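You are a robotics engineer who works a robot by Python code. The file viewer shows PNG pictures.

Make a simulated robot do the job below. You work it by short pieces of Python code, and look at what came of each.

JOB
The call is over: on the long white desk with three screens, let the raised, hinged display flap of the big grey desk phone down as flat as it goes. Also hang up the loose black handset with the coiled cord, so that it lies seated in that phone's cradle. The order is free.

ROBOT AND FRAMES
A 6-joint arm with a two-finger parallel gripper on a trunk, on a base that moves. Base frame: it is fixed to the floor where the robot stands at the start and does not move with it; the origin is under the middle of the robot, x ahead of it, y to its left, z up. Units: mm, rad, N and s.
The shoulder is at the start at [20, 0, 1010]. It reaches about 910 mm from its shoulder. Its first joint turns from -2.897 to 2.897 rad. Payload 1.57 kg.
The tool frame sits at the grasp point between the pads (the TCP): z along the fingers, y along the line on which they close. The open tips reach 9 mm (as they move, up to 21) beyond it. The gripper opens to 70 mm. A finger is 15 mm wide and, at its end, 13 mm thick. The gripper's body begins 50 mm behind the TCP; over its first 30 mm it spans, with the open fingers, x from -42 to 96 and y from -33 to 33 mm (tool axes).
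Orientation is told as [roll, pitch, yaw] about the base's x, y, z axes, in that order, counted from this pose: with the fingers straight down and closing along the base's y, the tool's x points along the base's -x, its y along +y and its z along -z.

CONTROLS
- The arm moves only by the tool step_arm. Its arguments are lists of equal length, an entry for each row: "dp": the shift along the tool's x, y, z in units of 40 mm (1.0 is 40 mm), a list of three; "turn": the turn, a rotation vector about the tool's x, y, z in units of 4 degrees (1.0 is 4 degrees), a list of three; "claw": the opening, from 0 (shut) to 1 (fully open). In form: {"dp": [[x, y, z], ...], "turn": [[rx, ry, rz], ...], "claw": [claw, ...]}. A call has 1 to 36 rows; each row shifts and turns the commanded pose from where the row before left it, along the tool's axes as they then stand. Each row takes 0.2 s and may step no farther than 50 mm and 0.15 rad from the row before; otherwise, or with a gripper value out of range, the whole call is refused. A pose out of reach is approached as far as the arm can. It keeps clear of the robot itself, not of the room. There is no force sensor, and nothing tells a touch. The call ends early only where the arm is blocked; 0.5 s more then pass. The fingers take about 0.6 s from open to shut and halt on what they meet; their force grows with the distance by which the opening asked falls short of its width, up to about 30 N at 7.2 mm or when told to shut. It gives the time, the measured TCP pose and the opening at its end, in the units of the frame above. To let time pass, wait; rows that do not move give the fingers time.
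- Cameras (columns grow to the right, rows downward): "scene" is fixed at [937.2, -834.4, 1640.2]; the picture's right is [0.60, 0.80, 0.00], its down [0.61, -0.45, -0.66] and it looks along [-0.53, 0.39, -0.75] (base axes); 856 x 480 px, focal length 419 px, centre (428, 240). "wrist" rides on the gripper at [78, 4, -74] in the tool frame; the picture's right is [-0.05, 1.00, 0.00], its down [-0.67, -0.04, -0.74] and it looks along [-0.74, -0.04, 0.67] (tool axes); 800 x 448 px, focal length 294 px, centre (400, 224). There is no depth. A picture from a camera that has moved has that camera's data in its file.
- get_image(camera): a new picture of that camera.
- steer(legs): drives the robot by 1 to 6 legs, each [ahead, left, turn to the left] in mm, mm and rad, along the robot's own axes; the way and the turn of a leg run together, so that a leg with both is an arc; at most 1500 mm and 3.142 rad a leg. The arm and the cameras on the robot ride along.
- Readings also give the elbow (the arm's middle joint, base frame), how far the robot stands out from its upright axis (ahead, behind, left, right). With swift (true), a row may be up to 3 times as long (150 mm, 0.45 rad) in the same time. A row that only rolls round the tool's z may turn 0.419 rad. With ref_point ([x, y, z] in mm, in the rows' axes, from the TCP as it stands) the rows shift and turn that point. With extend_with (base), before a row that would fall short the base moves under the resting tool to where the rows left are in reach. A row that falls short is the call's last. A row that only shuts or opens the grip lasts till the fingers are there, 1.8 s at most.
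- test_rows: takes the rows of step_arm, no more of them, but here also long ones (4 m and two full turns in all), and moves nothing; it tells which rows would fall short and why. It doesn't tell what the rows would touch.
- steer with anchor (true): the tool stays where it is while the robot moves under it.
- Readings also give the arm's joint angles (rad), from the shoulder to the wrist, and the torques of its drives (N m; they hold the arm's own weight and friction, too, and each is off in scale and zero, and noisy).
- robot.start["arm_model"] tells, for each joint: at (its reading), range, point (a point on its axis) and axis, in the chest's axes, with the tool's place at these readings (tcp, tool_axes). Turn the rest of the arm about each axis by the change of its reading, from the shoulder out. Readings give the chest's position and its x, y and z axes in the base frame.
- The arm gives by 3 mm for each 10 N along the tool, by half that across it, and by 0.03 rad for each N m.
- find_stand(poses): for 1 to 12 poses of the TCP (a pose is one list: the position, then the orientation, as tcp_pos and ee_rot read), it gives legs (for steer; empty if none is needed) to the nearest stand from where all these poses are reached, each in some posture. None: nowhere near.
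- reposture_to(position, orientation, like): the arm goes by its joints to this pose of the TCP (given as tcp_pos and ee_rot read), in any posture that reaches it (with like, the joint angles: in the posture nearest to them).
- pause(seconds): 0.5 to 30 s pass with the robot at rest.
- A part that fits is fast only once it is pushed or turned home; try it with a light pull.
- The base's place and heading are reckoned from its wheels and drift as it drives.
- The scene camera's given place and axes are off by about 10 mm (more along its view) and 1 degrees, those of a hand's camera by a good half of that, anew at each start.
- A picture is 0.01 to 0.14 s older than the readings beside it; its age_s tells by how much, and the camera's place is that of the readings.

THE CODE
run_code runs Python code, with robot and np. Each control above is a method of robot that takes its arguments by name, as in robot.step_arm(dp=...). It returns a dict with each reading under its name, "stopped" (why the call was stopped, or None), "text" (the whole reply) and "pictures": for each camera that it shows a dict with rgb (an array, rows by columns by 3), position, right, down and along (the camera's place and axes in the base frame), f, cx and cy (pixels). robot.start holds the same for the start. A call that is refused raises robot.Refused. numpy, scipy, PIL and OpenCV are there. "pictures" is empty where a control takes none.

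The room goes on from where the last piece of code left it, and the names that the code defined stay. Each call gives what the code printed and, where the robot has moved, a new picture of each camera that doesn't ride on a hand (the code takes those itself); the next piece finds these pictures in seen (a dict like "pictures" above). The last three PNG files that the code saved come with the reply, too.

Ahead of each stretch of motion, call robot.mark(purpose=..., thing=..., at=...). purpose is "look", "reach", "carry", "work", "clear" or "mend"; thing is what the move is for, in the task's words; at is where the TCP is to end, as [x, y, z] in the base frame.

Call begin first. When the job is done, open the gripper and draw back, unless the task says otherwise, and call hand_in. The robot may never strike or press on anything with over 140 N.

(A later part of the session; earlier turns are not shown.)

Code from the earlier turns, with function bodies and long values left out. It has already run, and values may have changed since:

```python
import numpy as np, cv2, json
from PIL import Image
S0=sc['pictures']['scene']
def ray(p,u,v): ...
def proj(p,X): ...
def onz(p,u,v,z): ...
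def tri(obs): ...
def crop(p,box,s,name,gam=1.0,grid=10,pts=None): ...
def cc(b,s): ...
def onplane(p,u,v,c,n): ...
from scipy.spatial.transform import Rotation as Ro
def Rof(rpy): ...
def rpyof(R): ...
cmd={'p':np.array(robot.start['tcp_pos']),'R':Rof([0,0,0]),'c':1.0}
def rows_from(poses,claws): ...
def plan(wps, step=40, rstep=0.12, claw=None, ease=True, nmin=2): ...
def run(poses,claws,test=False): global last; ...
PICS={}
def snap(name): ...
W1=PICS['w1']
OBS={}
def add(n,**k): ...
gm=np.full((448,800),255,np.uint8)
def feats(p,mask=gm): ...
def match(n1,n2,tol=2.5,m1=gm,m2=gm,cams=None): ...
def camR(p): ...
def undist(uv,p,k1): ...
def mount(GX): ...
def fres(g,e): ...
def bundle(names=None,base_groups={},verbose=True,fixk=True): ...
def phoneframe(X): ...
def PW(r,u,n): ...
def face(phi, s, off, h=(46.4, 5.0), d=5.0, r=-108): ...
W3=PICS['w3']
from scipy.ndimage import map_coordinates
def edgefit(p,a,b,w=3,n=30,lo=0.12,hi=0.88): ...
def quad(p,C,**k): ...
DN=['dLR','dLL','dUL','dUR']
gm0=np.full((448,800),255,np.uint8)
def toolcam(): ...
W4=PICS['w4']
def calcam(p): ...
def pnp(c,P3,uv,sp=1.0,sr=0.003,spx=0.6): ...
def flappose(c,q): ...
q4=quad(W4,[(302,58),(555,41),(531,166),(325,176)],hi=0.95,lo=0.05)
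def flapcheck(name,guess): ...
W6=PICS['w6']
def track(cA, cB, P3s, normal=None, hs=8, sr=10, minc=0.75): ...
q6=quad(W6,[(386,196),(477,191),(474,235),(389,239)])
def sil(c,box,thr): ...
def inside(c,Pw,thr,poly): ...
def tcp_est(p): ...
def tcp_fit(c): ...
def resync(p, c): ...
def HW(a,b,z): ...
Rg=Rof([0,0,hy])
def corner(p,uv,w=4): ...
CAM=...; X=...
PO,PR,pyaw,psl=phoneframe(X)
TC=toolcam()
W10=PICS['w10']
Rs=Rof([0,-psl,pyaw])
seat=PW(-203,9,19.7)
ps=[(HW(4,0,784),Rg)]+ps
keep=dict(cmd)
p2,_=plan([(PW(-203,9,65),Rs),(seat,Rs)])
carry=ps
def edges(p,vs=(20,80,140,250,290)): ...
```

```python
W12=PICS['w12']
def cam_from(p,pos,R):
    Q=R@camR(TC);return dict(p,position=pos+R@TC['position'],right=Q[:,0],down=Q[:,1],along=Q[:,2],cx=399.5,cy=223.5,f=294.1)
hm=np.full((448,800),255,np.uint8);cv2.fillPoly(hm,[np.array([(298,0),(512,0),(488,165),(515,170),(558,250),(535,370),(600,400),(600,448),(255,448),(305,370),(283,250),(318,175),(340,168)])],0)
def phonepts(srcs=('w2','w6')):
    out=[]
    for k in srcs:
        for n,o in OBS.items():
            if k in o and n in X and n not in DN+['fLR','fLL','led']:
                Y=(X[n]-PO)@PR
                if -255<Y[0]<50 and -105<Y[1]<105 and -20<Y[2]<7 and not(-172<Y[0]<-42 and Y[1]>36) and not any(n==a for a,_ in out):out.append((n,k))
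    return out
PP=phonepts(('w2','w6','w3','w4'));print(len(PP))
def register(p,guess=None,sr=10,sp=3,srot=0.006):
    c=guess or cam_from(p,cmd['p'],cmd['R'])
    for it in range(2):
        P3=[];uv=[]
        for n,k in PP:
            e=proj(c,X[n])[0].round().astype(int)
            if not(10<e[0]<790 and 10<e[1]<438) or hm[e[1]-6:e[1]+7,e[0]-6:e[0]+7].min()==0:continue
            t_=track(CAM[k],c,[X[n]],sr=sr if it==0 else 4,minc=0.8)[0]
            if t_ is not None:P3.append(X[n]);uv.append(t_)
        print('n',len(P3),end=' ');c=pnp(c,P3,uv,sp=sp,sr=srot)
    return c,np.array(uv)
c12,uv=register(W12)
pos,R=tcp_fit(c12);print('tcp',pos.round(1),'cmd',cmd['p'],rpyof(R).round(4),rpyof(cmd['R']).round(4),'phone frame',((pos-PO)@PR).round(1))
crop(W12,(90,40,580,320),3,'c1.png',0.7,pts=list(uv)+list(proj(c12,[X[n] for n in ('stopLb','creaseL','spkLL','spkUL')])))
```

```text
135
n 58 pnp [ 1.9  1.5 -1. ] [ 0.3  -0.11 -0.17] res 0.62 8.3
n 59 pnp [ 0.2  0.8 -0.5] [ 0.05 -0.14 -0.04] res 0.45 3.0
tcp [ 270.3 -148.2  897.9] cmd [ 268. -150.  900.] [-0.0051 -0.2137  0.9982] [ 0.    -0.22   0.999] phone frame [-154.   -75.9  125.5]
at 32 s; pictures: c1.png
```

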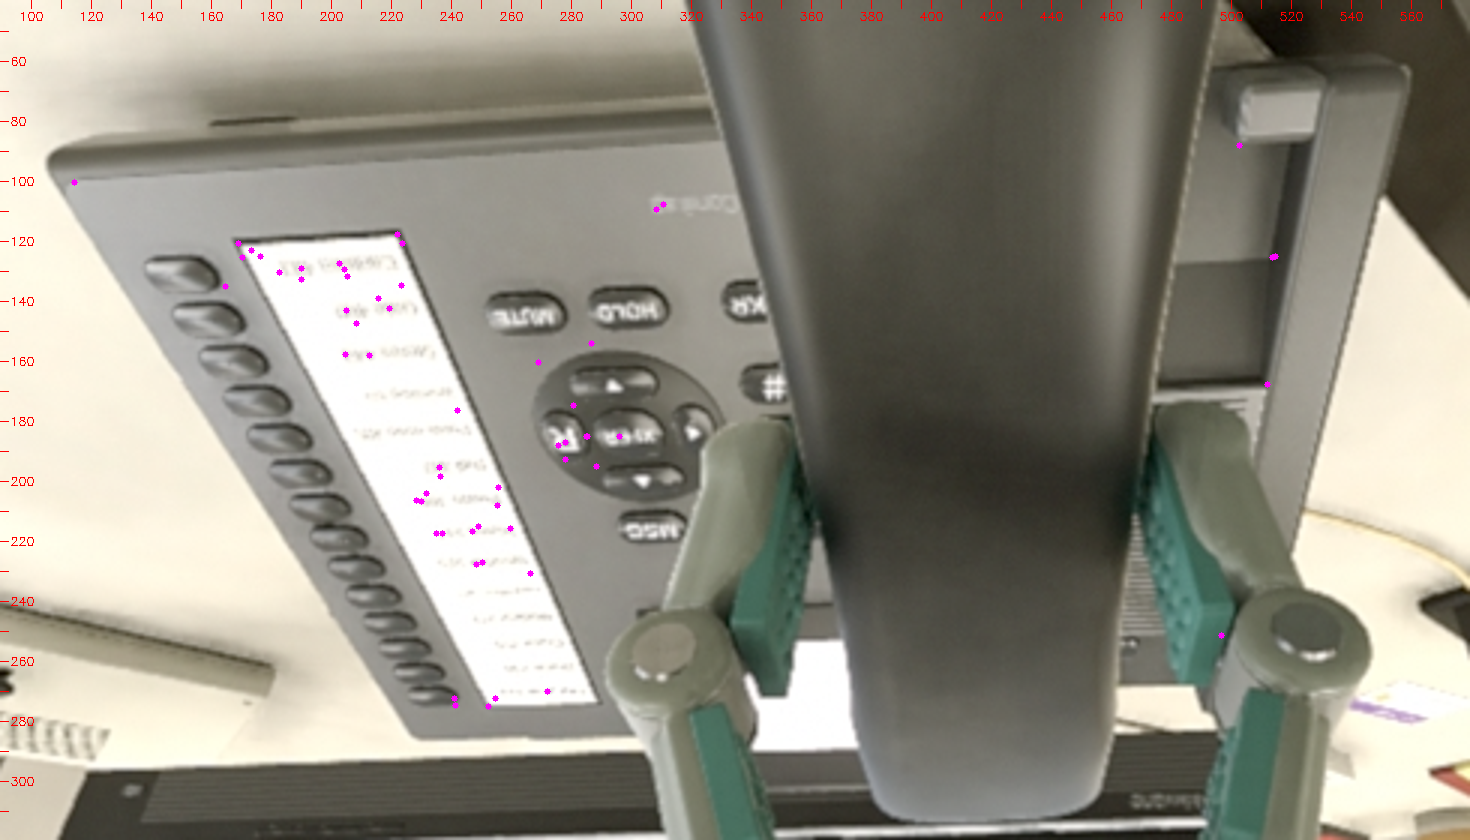

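```python
def inhand(p,thr=95):
    g=cv2.cvtColor(p['rgb'],cv2.COLOR_RGB2GRAY).astype('f');o=[]
    for v in (5,40,80,120,160,270,290):
        us=np.arange(300,510,0.1) if v<200 else np.arange(364,468,0.1)
        val=map_coordinates(g,[np.full_like(us,v),us],order=1);ii=np.where(val<thr)[0]
        a=onz(TC,us[ii[0]],v,8.7);b=onz(TC,us[ii[-1]],v,8.7);o.append(np.r_[((a+b)/2)[:2],np.linalg.norm(a-b)])
    o=np.array(o);print(o.round(1).tolist(),np.polyfit(o[:,0],o[:,1],1))
def earend(p):
    g=cv2.cvtColor(p['rgb'],cv2.COLOR_RGB2GRAY).astype('f');return np.round(g[307:319,405:425].mean(1))
inhand(W10);inhand(PICS['w9']);print(earend(W10),earend(W12));print(onz(TC,417,312.5,775.7-765))
cmd['p'],cmd['R']=pos,Ro.from_matrix(np.array([R,cmd['R']])).mean().as_matrix()
run(*plan([(PW(-192,-15,88),Rof([0,-0.34,pyaw])),(PW(-203,9.5,52),Rs)],step=26));snap('w13')
c13,uv=register(PICS['w13'],sr=12)
pos,R=tcp_fit(c13);print('phone frame',((pos-PO)@PR).round(1),np.degrees(Ro.from_matrix(Rs.T@R).as_rotvec()).round(2))
crop(PICS['w13'],(0,0,700,330),2,'c1.png',0.7,pts=list(uv))
```

```text
[[63.9, -0.3, 43.1], [57.0, 1.2, 45.5], [47.7, 2.2, 46.6], [36.4, 1.2, 44.0], [22.5, 0.2, 41.3], [-42.3, 0.4, 42.5], [-61.8, 0.3, 43.3]] [0.00457759 0.67007525]
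[[63.9, 0.1, 43.5], [57.0, 1.1, 45.1], [47.7, 1.5, 44.9], [36.5, 0.1, 41.6], [22.5, 0.1, 41.1], [-42.3, -0.1, 42.8], [-61.7, -0.4, 43.8]] [0.00880285 0.19239279]
[ 82.  83.  84.  86.  82.  87. 145. 213. 218. 214. 214. 215.] [103. 104. 105. 106. 107. 113. 107.  86. 168. 226. 149.  46.]
[-93.14329216  -0.50673709  10.7       ]
stopped None t 34.5 tcp [285.9, -29.6, 864.8] [0.002, -0.399, 0.994] w 42.8 | err [-1.1  2.2  2.1]
 q [-0.878, 0.358, 0.0, 2.272, 0.401, 0.124, -0.508] tau [0.38, -15.01, 1.44, -7.06, 0.18, -0.47, -0.24]
n 24 pnp [ 0.1 -3.1 -0.7] [-1.41  0.52  0.78] res 1.82 6.3
n 23 pnp [ 0.3 -0.4  0.6] [0.05 0.16 0.13] res 1.48 3.2
phone frame [-201.9    8.6   55. ] [-1.04 -1.43  0.1 ]
at 35 s; pictures: scene, w13.png, c1.png
```

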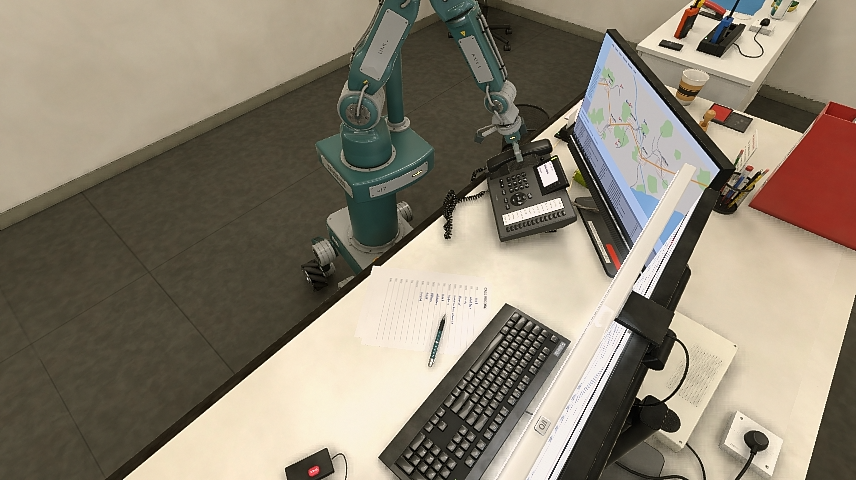

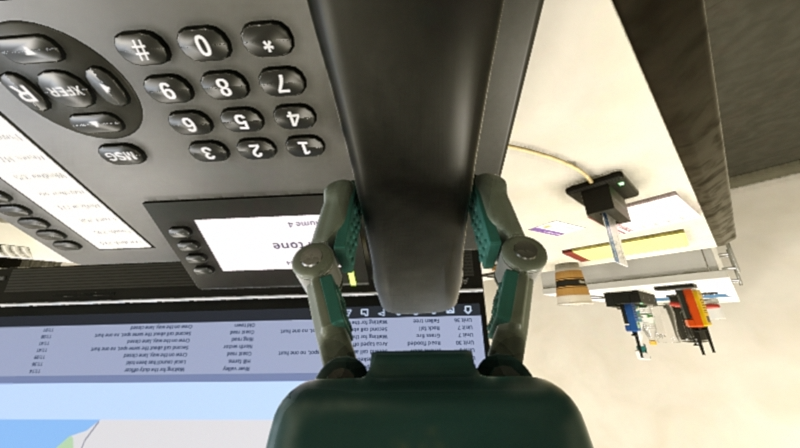

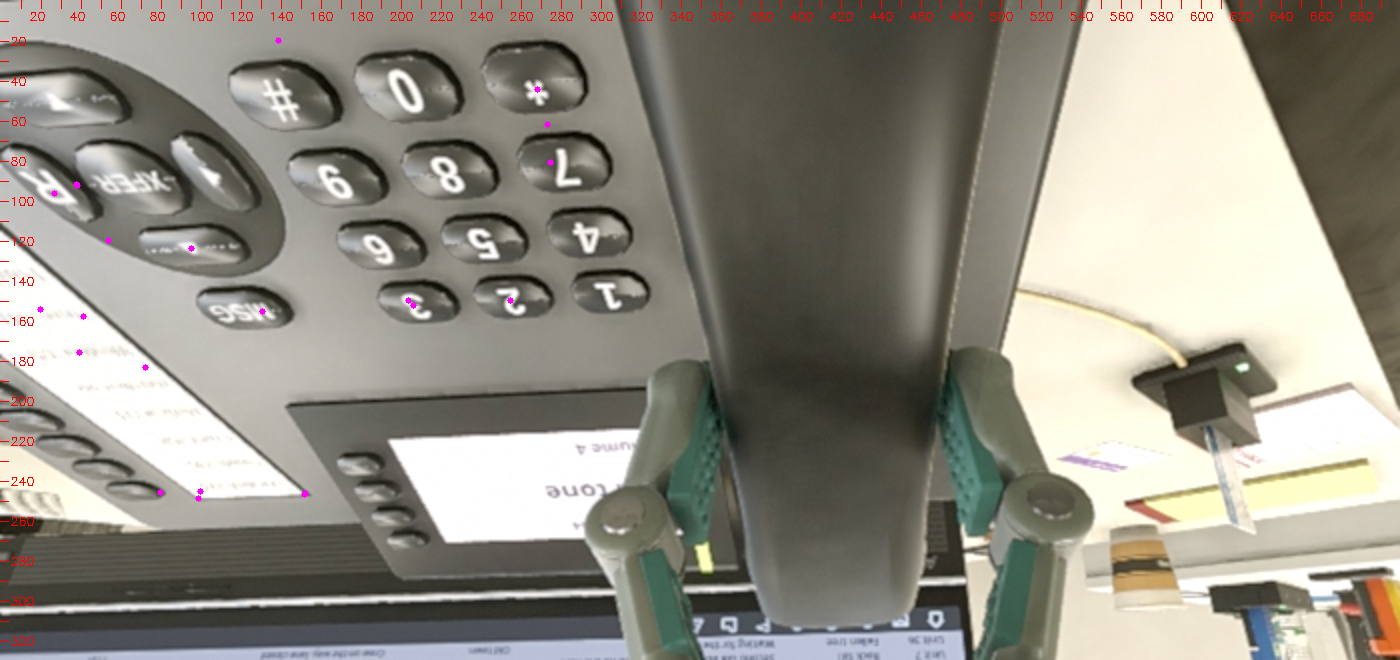

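```python
W13=PICS['w13']
gl={'*':(268,46),'0':(203,45),'#':(140,48.5),'7':(283,83),'8':(224,86),'9':(168,90),'4':(293,118),'5':(242,121),'6':(188,124),'1':(303,147),'2':(257,150),'3':(208,153),'M':(121,156)}
c13s=dict(c13,rgb=cv2.GaussianBlur(W13['rgb'],(0,0),1.3))
for gname,uv in gl.items():
    P3=onplane(c13,*uv,PO+PR[:,2]*3.5,PR[:,2]);o={'w13':uv}
    for k,c in (('w2',CAM['w2']),('w6',CAM['w6']),('w1',CAM['w1']),('w0',CAM['w0'])):
        t_=track(c13s,c,[P3],hs=6,sr=5,minc=0.8)[0]
        if t_ is not None:o[k]=tuple(t_)
    if len(o)>1:OBS['g'+gname]=o
    print(gname,list(o),end='; ')
for n in list(OBS):
    if n[0]=='k' : del OBS[n]
qq=quad(W13,[(194,219),(320,213),(300,270),(222,270.5)]) 
add('eLR',w13=(194,218.7),w4=q4[0],w6=q6[0]);add('eUR',w13=(222,270.5),w4=q4[3],w6=q6[3]);add('eLL',w4=q4[1],w6=q6[1]);add('eUL',w4=q4[2],w6=q6[2])
add('sUL',w13=(151.5,246.3));add('sUR',w13=(99.5,248.3))
add('sLL',w12=(222,117.5));add('sLR',w12=(169,120.3));add('sUR',w12=(252.3,274.8));add('sUL',w12=(288.5,273.6));add('creaseL',w12=(514,125));add('spkLL',w12=(512.2,168.3))
def ledc(p,uv):
    a=p['rgb'].astype(float);x,y=uv;s=a[y-6:y+7,x-6:x+7];w_=np.clip(s[...,1]-s[...,1].max()*0.75,0,None);yy,xx=np.mgrid[y-6:y+7,x-6:x+7];return ((w_*xx).sum()/w_.sum(),(w_*yy).sum()/w_.sum())
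add('gled',w13=ledc(W13,(620,183)),w12=ledc(W12,(603,237)),w6=ledc(W6,(648,222)),w3=ledc(W3,(721,135)),w4=ledc(W4,(787,130)),w1=ledc(W1,(628,226)))
PICS['w13']['mask']=hm
match('w12','w13',tol=4,m1=hm,m2=hm);match('w3','w13',tol=5,m1=gm0,m2=hm);match('w2','w12',tol=5,m2=hm);match('w4','w13',tol=5,m1=gm0,m2=hm)
for n in list(OBS):
    if n.startswith('a_') and ('w12' in OBS[n] or 'w13' in OBS[n]):
        Y=(tri([(PICS[k],*v) for k,v in OBS[n].items()])[0]-PO)@PR
        if -180<Y[0]<-35 and 30<Y[1]<130 and Y[2]<70: del OBS[n]
names=['w0','w1','w2','s','w3','w4','w6','w7','w8','w12','w13']
for _ in range(2):
    CAM,X,SD,GX,bad=bundle(names,base_groups={'w7','w8','w12','w13'},verbose=bool(_))
    for n in bad:
        if n.startswith('a_'): del OBS[n]
PO,PR,pyaw,psl=phoneframe(X);TC=toolcam();Rs=Rof([0,-psl,pyaw])
for n in ['spkLL','spkLR','spkUL','hook','creaseL','stopLb','floorUL','grUR','grUL','g*','g1','g3','g#','eLR','eUR','eLL','eUL']:
    if n in X:print(n,((X[n]-PO)@PR).round(1),end='; ')
pos,R=tcp_fit(CAM['w13']);print('\nphone frame',((pos-PO)@PR).round(1),np.degrees(Ro.from_matrix(Rs.T@R).as_rotvec()).round(2))
for uv in [(443,34.3),(496,31.3)]: print('stop back',((onplane(CAM['w2'],*uv,PO-PR[:,2]*1.5,PR[:,2])-PO)@PR).round(1))
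print(earend(W13));crop(seen['scene'],(465,115,575,205),10,'c1.png',0.55)
```

```text
* ['w13', 'w6']; 0 ['w13', 'w6']; # ['w13']; 7 ['w13']; 8 ['w13', 'w6']; 9 ['w13', 'w6']; 4 ['w13', 'w6']; 5 ['w13', 'w6']; 6 ['w13', 'w6']; 1 ['w13', 'w2', 'w0']; 2 ['w13', 'w2', 'w6']; 3 ['w13', 'w6']; M ['w13', 'w2', 'w6']; w12 w13 169
w3 w13 147
w2 w12 139
w4 w13 109
rms 0.4 mount t [-4.6 -3.5  1.2] [0.2 0.6 1.1] rot deg [ 0.22 -0.42  0.14] [0.12 0.1  0.08] base [-1.6590e-01  1.5180e+00 -3.9746e+00  2.4000e-03] fing [ 0.2 -0.2 -0.2  0.4 -0.5  0.4] 0.7
w0 [-0.1 -0.3 -0.   0.5  0.3 -0.5]; w1 [ 0.2  0.8  0.  -0.1 -0.8 -0.2]; w2 [-0.  -0.1  0.3 -0.1 -0.  -0.1]; s [ 0.9 -0.6 -0.9 -0.5 -0.2 -0.6]; w3 [-0.3 -0.9  0.  -0.   0.1 -0. ]; w4 [-0.6 -0.4 -0.2 -0.2 -0.3 -0.2]; w6 [ 0.7  1.   0.1 -0.3 -0.6 -0.3]; w7 [ 0.1 -0.5 -0.2  0.2  0.4  0.4]; w8 [-0.5  0.2  0.1  0.6 -0.2 -0.2]; w12 [ 0.5  0.  -0.5 -0.8  0.2 -0.3]; w13 [-0.2  0.2  0.5  0.1  0.7  0.2]; 
bad [('sUL', 'w3', 3.0), ('paper', 'w7', 2.3), ('a_w4_w13_19', 'w13', 2.1), ('a_w2_w12_88', 'w12', 2.0), ('a_w2_w12_60', 'w12', 2.0), ('a_w2_w12_59', 'w12', 2.0), ('a_w2_w3_54', 'w2', 1.9), ('a_w2_w3_57', 'w2', 1.9)]
yaw 1.0001639718150144 0.9993650288469574 slope 22.473002632658062
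spkLL [-231.8  -30.3   -1.5]; spkLR [-174.6  -30.2   -0.9]; spkUL [-231.8   57.9   -0.4]; hook [-204.5   72.5  -10.9]; creaseL [-231.7  -59.6  -14.4]; stopLb [-2.15e+02 -9.02e+01  1.00e-01]; floorUL [-233.3   99.7  -17. ]; grUR [-1.782e+02  5.530e+01 -1.000e-01]; grUL [-2.269e+02  5.490e+01  2.000e-01]; g* [-151.2  -36.5    3.5]; g1 [-150.7    7.     3.1]; g3 [-103.9    7.1    3.8]; eLR [-70.8  50.9   4.8]; eUR [-71.   91.8  15.2]; eLL [-156.7   51.4    2.8]; eUL [-155.9   92.8   13.9]; 
phone frame [-202.4    9.5   54. ] [-0.06 -0.32  0.13]
stop back [-182.4  -90.2   -1.5]
stop back [-223.8  -89.8   -1.5]
[ 94.  94.  95.  98. 100. 105. 111.  85.  53.  93. 170. 180.]
at 35 s; pictures: c1.png
```

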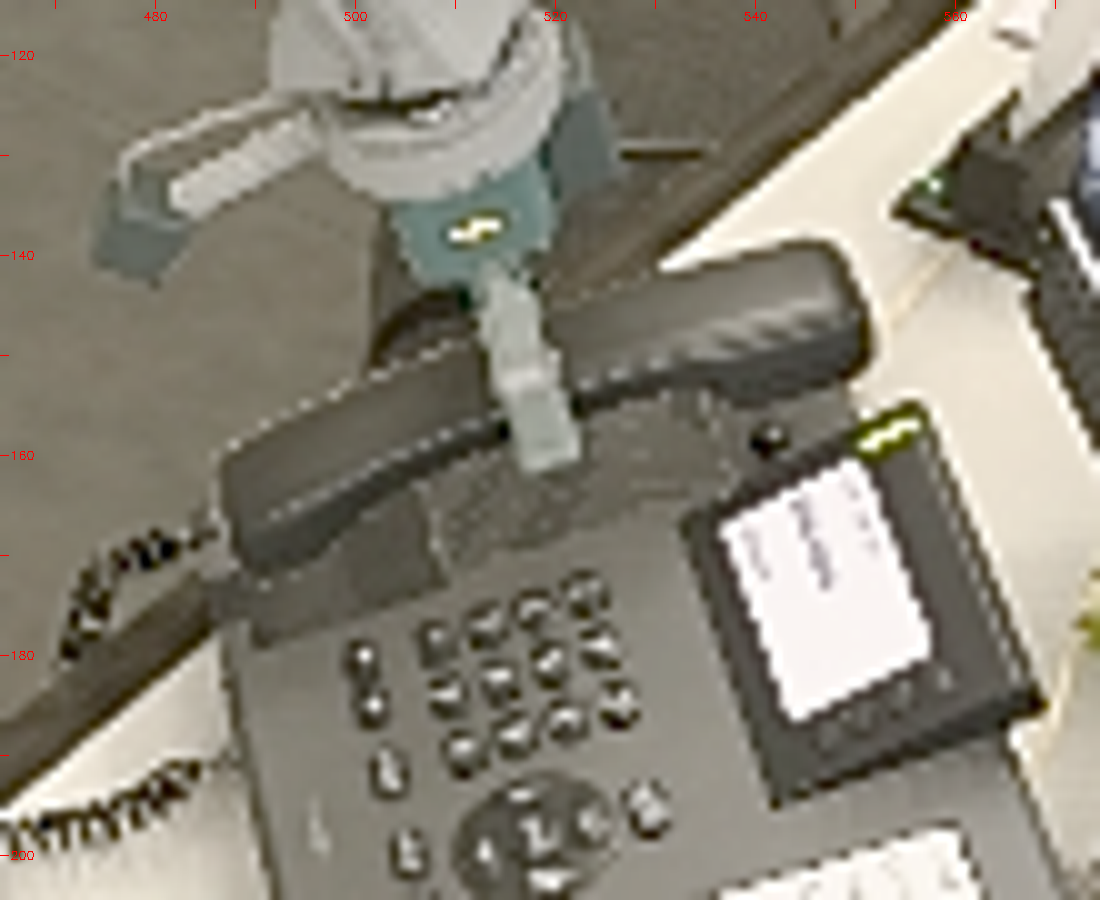

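```python
cmd['p'],cmd['R']=pos,Rs@Ro.from_rotvec(np.radians([-0.03,-0.2,0.1])).as_matrix()
ps=[(PW(-203.0,10.5,n),Rs) for n in (49,42,36,31,28)]
run(ps,[0.0]*len(ps));snap('w14')
def reg2(p,ref='w13',guess=None,mask=None):
    mask=hm if mask is None else mask
    c=guess or cam_from(p,cmd['p'],cmd['R']);ns=[n for n,o in OBS.items() if ref in o and n in X]
    for it in range(2):
        P3=[];uv=[]
        for n in ns:
            e=proj(c,X[n])[0].round().astype(int)
            if not(10<e[0]<790 and 10<e[1]<438) or mask[e[1]-6:e[1]+7,e[0]-6:e[0]+7].min()==0:continue
            Y=(X[n]-PO)@PR
            if not(-255<Y[0]<50 and -105<Y[1]<105 and -20<Y[2]<17):continue
            t_=track(CAM[ref],c,[X[n]],hs=9,sr=12 if it==0 else 4,minc=0.8)[0]
            if t_ is not None:P3.append(X[n]);uv.append(t_)
        print('n',len(P3),end=' ');c=pnp(c,P3,uv,sp=3,sr=0.004)
    pos,R=tcp_fit(c);print('phone frame',((pos-PO)@PR).round(1),np.degrees(Ro.from_matrix(Rs.T@R).as_rotvec()).round(2));return c
c14=reg2(PICS['w14']);print(earend(PICS['w14']));crop(seen['scene'] if False else robot.get_image(camera='scene')['pictures']['scene'],(465,115,575,205),10,'c1.png',0.55)
```

```text
stopped None t 37.4 tcp [291.4, -20.8, 841.3] [0.003, -0.395, 0.993] w 42.8 | err [-1.2  2.4  0.7]
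 q [-0.881, 0.435, 0.0, 2.241, 0.583, 0.086, -0.686] tau [0.59, -15.18, 1.49, -7.04, 0.12, -0.28, -0.28]
n 18 pnp [-0.1 -0.6  0.8] [ 0.01 -0.09  0.21] res 0.2 0.6
n 18 pnp [-0.1 -0.1  0.2] [0.01 0.02 0.01] res 0.17 0.6
phone frame [-202.7   10.2   29.1] [-0.12  0.01  0.21]
[ 92.  92.  92.  96.  98. 103.  98.  50.  14.  57. 118. 175.]
at 38 s; pictures: scene, w14.png, c1.png
```

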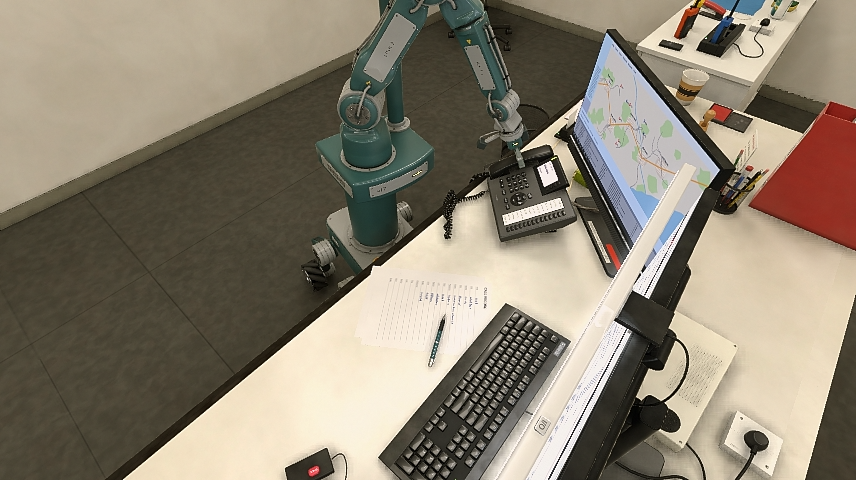

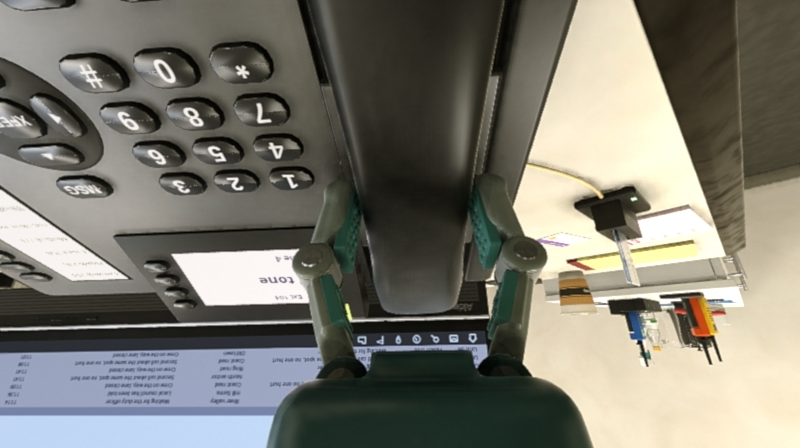

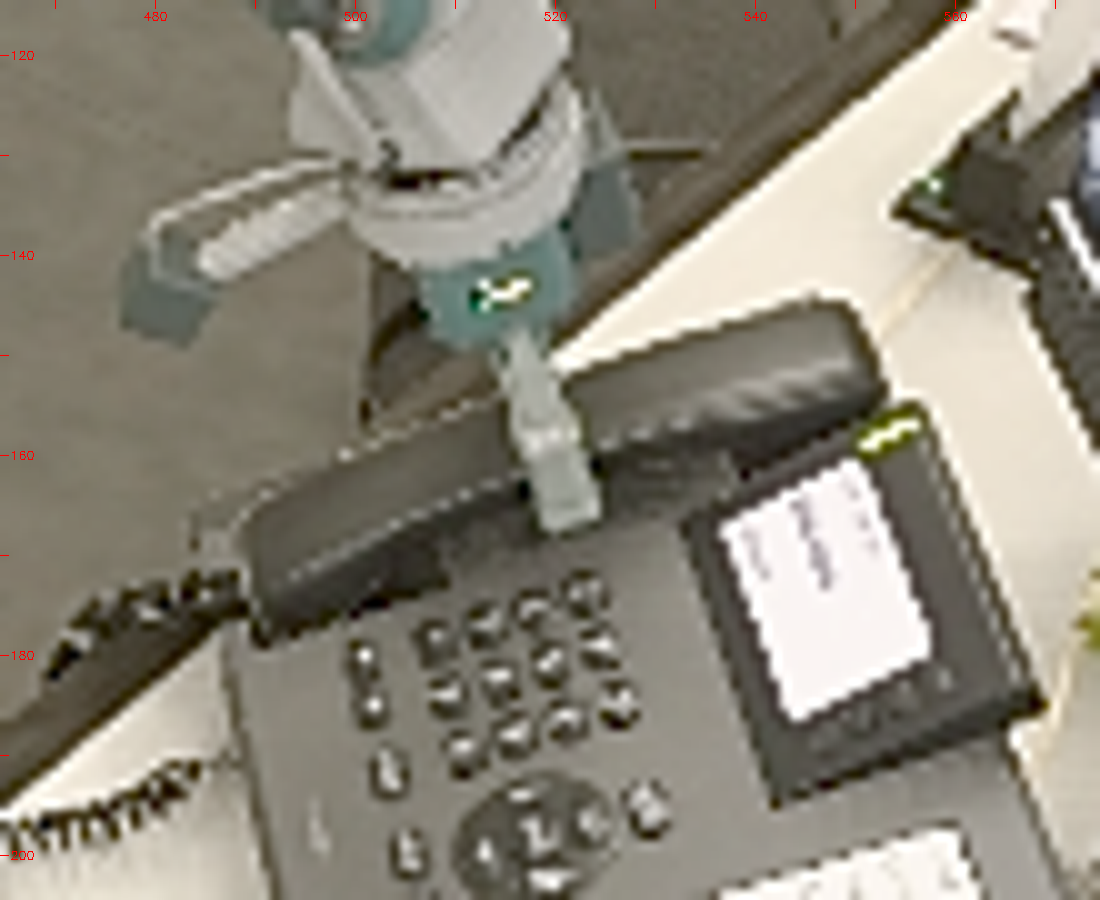

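```python
ps=[(PW(-203.2,u,n),Rs) for u,n in ((10.2,24.5),(9.8,21.5),(9.5,19.0))]
run(ps,[0.0]*len(ps));snap('w15')
c15=reg2(PICS['w15']);print(earend(PICS['w15']));crop(robot.get_image(camera='scene')['pictures']['scene'],(465,115,575,205),10,'c1.png',0.55)
```

```text
stopped None t 38.9 tcp [293.1, -17.7, 837.4] [0.002, -0.4, 0.992] w 42.8 | err [-0.7  3.2  5.5]
 q [-0.881, 0.449, 0.0, 2.236, 0.689, 0.075, -0.794] tau [1.21, -9.43, 1.41, -2.1, 0.0, 0.53, -0.27]
n 7 pnp [ 2.2 -1.2  5.5] [-0.17 -0.06  0.09] res 1.79 18.3
n 18 pnp [-2.1 -0.1  0.3] [-0.08 -0.05  0.08] res 0.2 0.7
phone frame [-202.3   11.    25. ] [-0.04 -0.25  0.19]
[100. 100. 100. 102. 105. 110. 107.  57.  18.  20.  21.  27.]
at 39 s; pictures: scene, w15.png, c1.png
```

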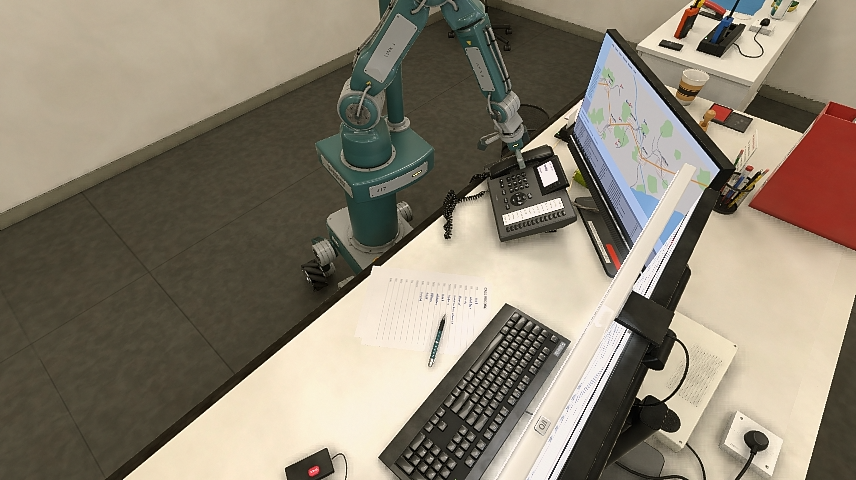

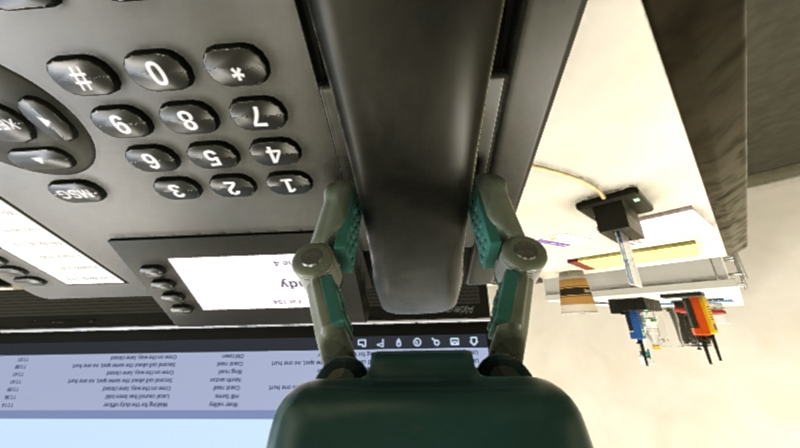

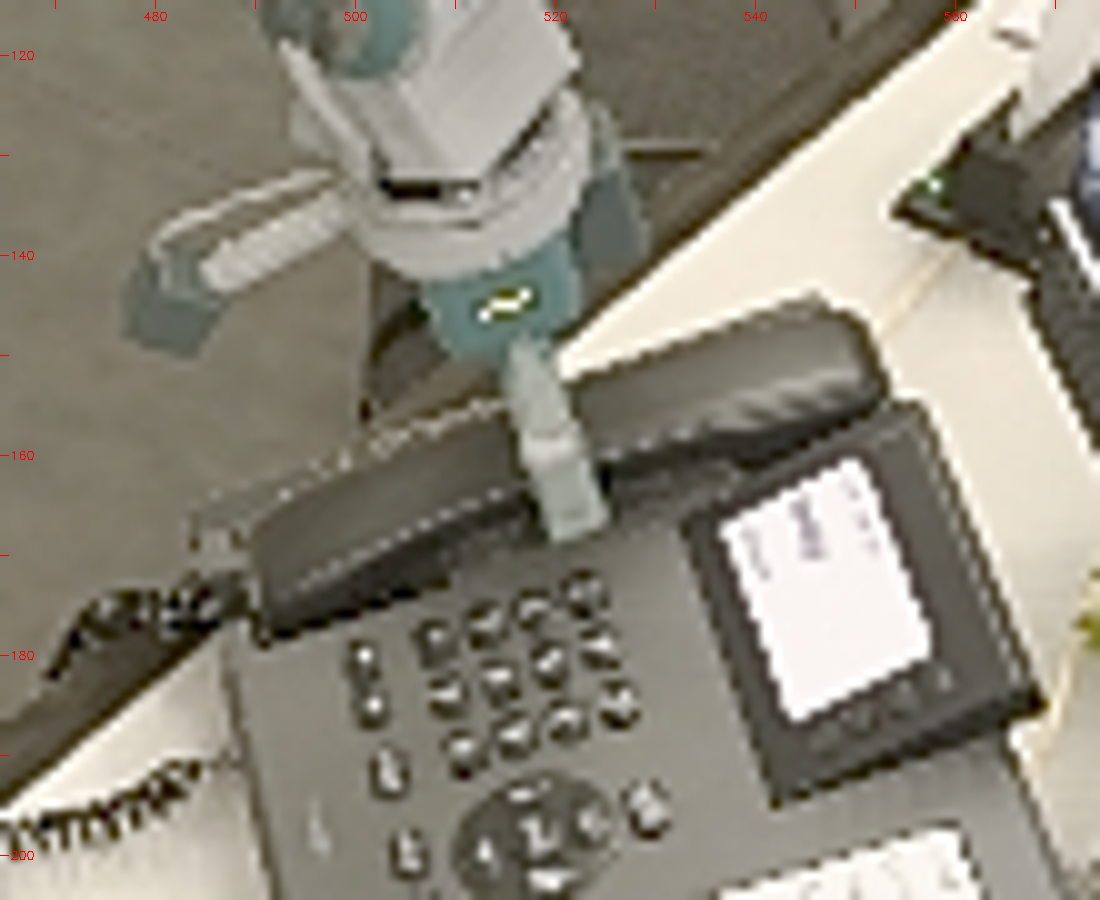

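```python
end=np.array([280,-120,965.])
robot.mark(purpose='clear',thing='black handset',at=end.tolist())
p0=PW(-203.2,9.5,23.5)
ps=[(p0,Rs),(p0,Rs),(PW(-203.2,9.5,32),Rs),(PW(-203.2,9.5,50),Rs)];cl=[0.0,0.8,0.8,0.8]
keep=dict(cmd);cmd['p'],cmd['R']=ps[-1]
p2,_=plan([(PW(-200,2,90),Rof([0,-0.3,pyaw])),(end,Rof([0,0,pyaw]))],step=30,ease=False)
cmd.update(keep)
p2=p2[:-1]+[(0.35*p2[-2][0]+0.65*p2[-1][0],Ro.from_matrix(np.array([p2[-2][1],p2[-1][1]])).mean(weights=[.35,.65]).as_matrix()),p2[-1]]
run(ps+p2,cl+[0.8]+[1.0]*(len(p2)-1));snap('w16')
crop(robot.get_image(camera='scene')['pictures']['scene'],(430,115,600,255),7,'c1.png',0.55)
crop(PICS['w16'],(380,0,580,290),4,'c2.png',0.5)
```

```text
stopped None t 41.6 tcp [280.5, -119.2, 966.4] [0.001, -0.003, 0.992] w 69.9 | err [0.5 0.8 1.4]
 q [-0.761, 0.115, 0.0, 2.173, 0.002, 0.85, -0.237] tau [-0.31, -10.45, 1.42, -8.68, 0.06, 0.21, -0.22]
at 42 s; pictures: scene, w16.png, c1.png, c2.png
```

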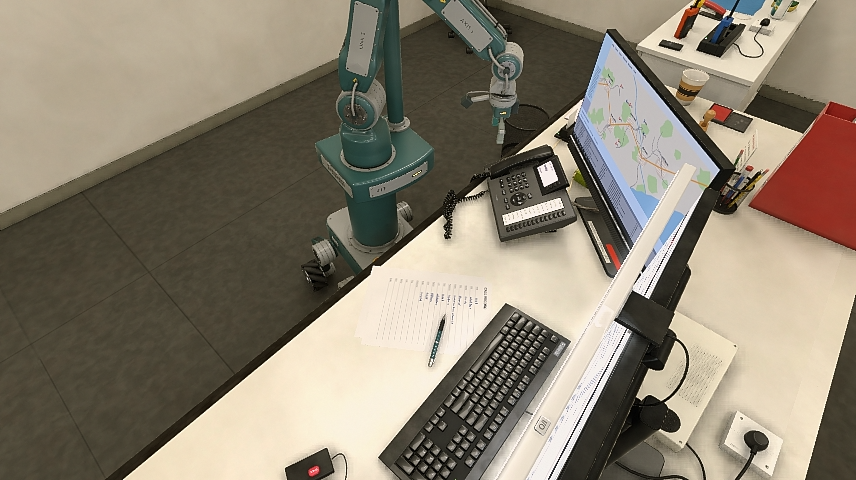

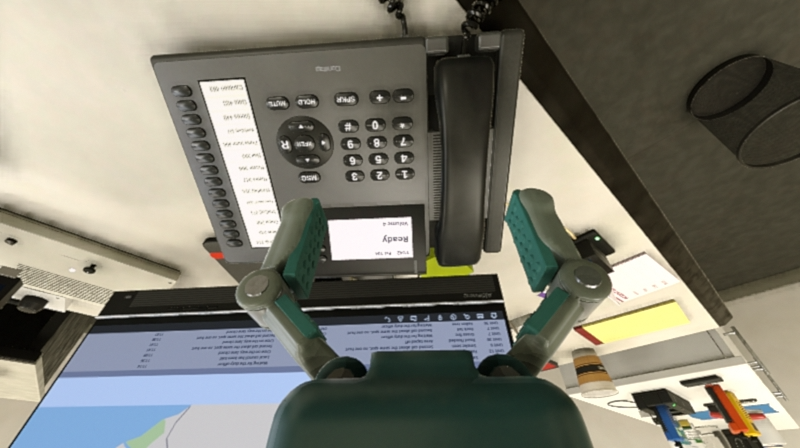

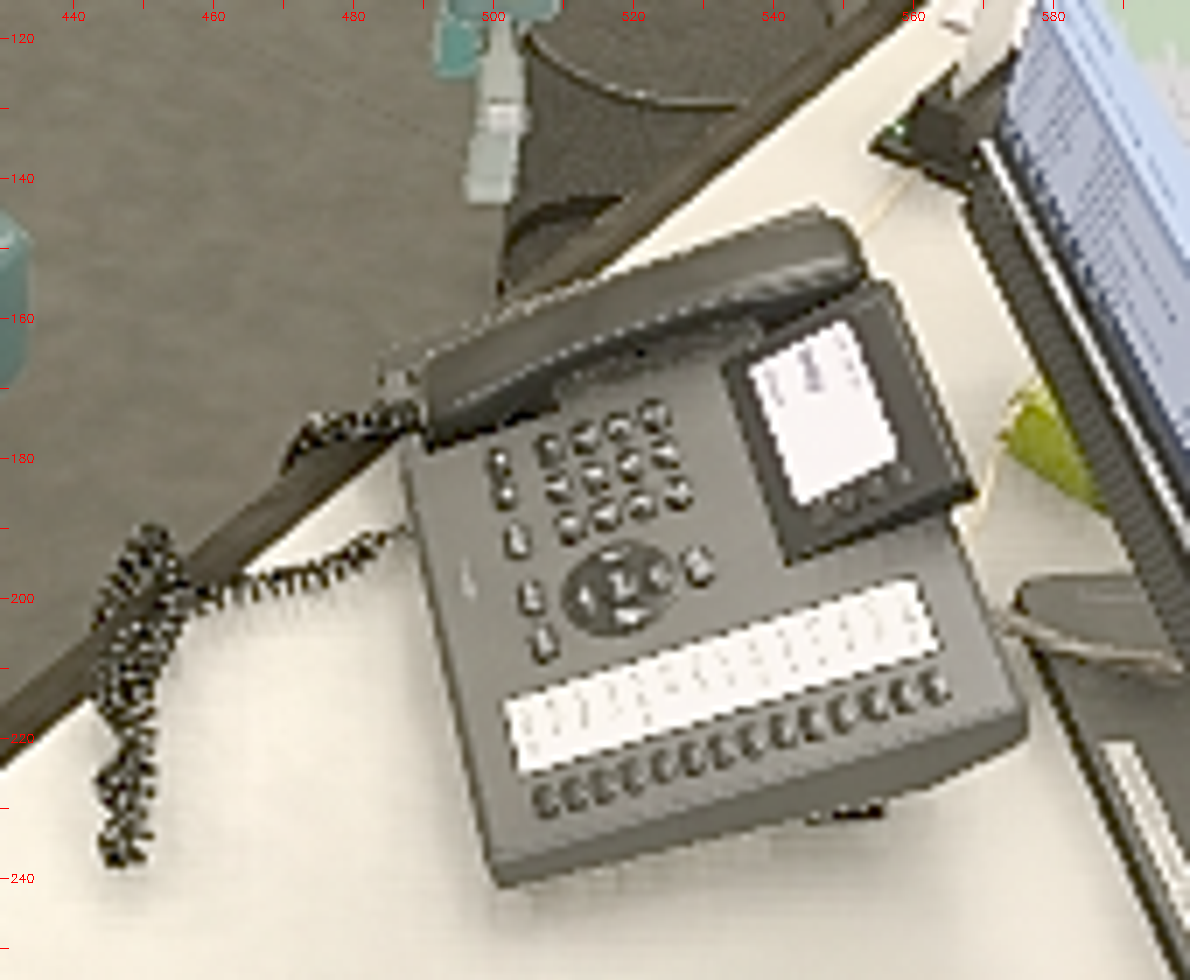

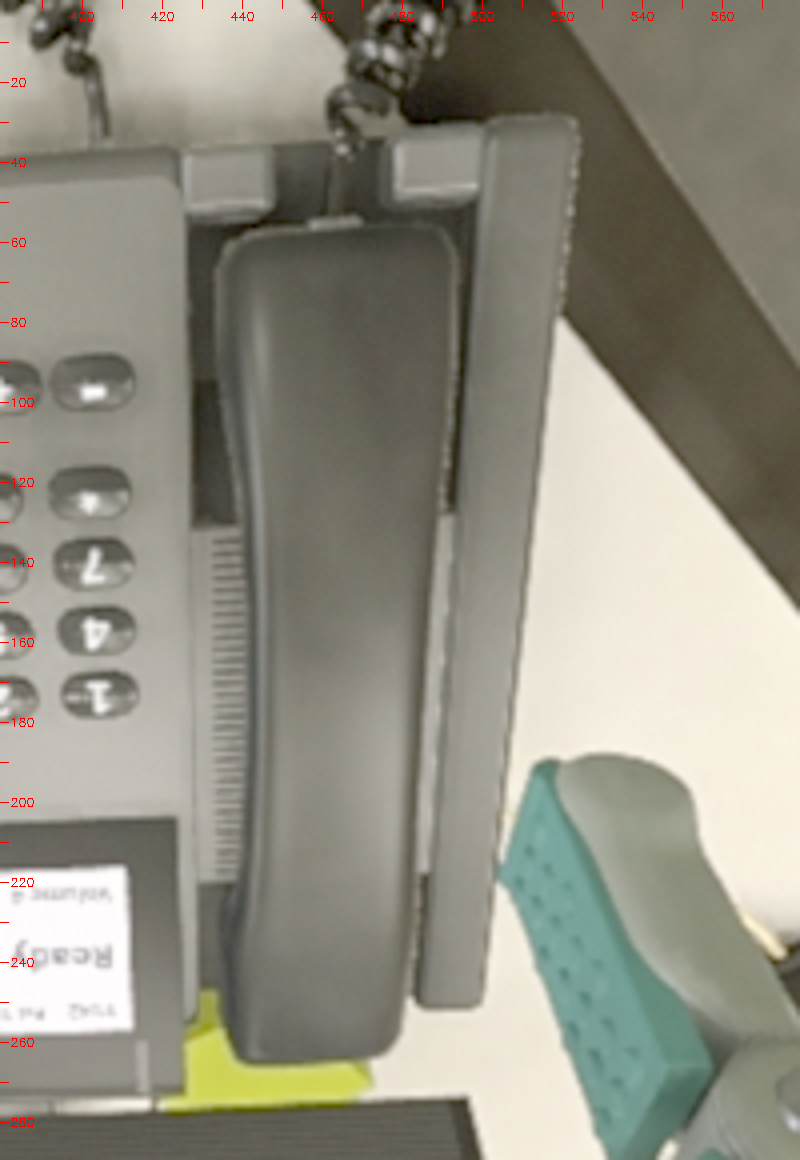

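```python
r=robot.pause(seconds=3);last=r
W17=snap('w17')
c17=reg2(W17,ref='w2',mask=gm)
q=quad(W17,[(329,220),(411,216),(412,257),(331,260)]);flappose(c17,q)
print('change in 3 s',np.abs(W17['rgb'][40:270,425:505].astype(int)-PICS['w16']['rgb'][40:270,425:505]).mean())
for nm,uv,ns in (('ear top',(458,265.3),(9,14)),('mouth',(450,56.5),(-10,0,10))):
    print(nm,[((onplane(c17,*uv,PO+PR[:,2]*n,PR[:,2])-PO)@PR).round(1).tolist() for n in ns])
S1=robot.get_image(camera='scene')['pictures']['scene']
d=np.abs(S1['rgb'].astype(int)-S0['rgb']).max(2);Image.fromarray(np.clip(d*3,0,255).astype(np.uint8)).save('c1.png')
```

```text
n 123 pnp [ 1.3 -1.1  0.2] [-0.15 -0.22  0.03] res 0.36 10.7
n 125 pnp [-0.2  0.2 -0.1] [ 0.01 -0.05 -0.  ] res 0.16 1.1
phone frame [-159.3  -23.4  177.1] [ 0.21 22.34  0.18]
flap u,n [51.   3.4] deg 13.4 dr 0.2 [-0.  -0.  -0.1 -0.   0.1  0.1  0.  -0.1]
change in 3 s 3.7455253623188405
ear top [[-203.3, 107.4, 9.0], [-202.5, 104.0, 14.0]]
mouth [[-194.1, -87.8, -10.0], [-192.8, -87.1, -0.0], [-191.6, -86.5, 10.0]]
at 45 s; pictures: scene, w17.png, c1.png
```

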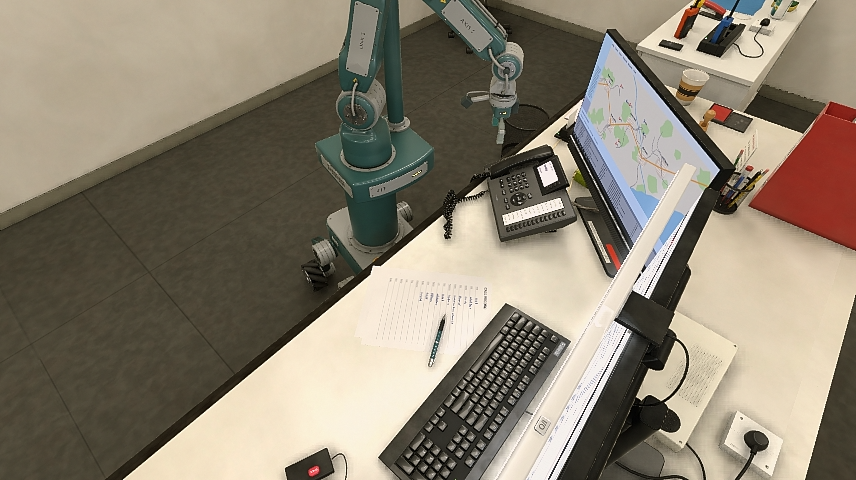

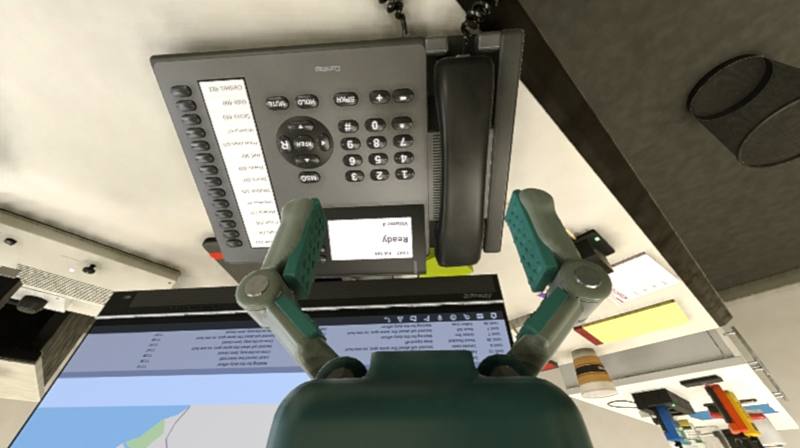

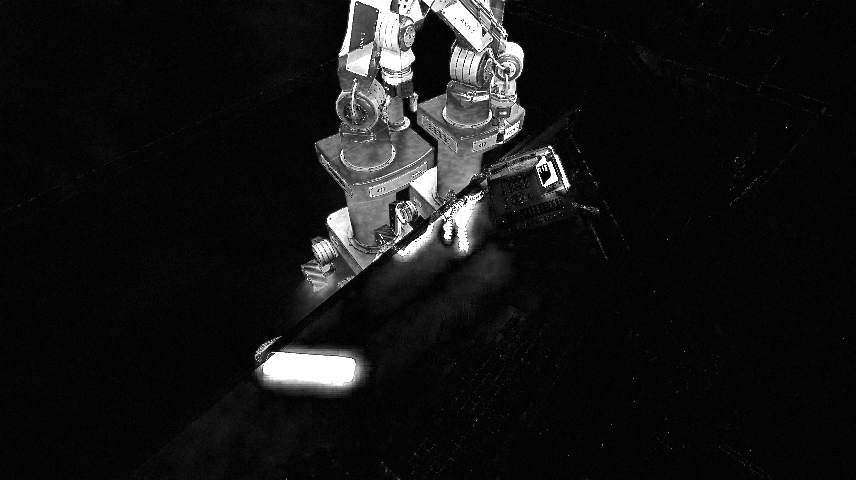

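Request:
hand_in()

```text
Handed in.
```

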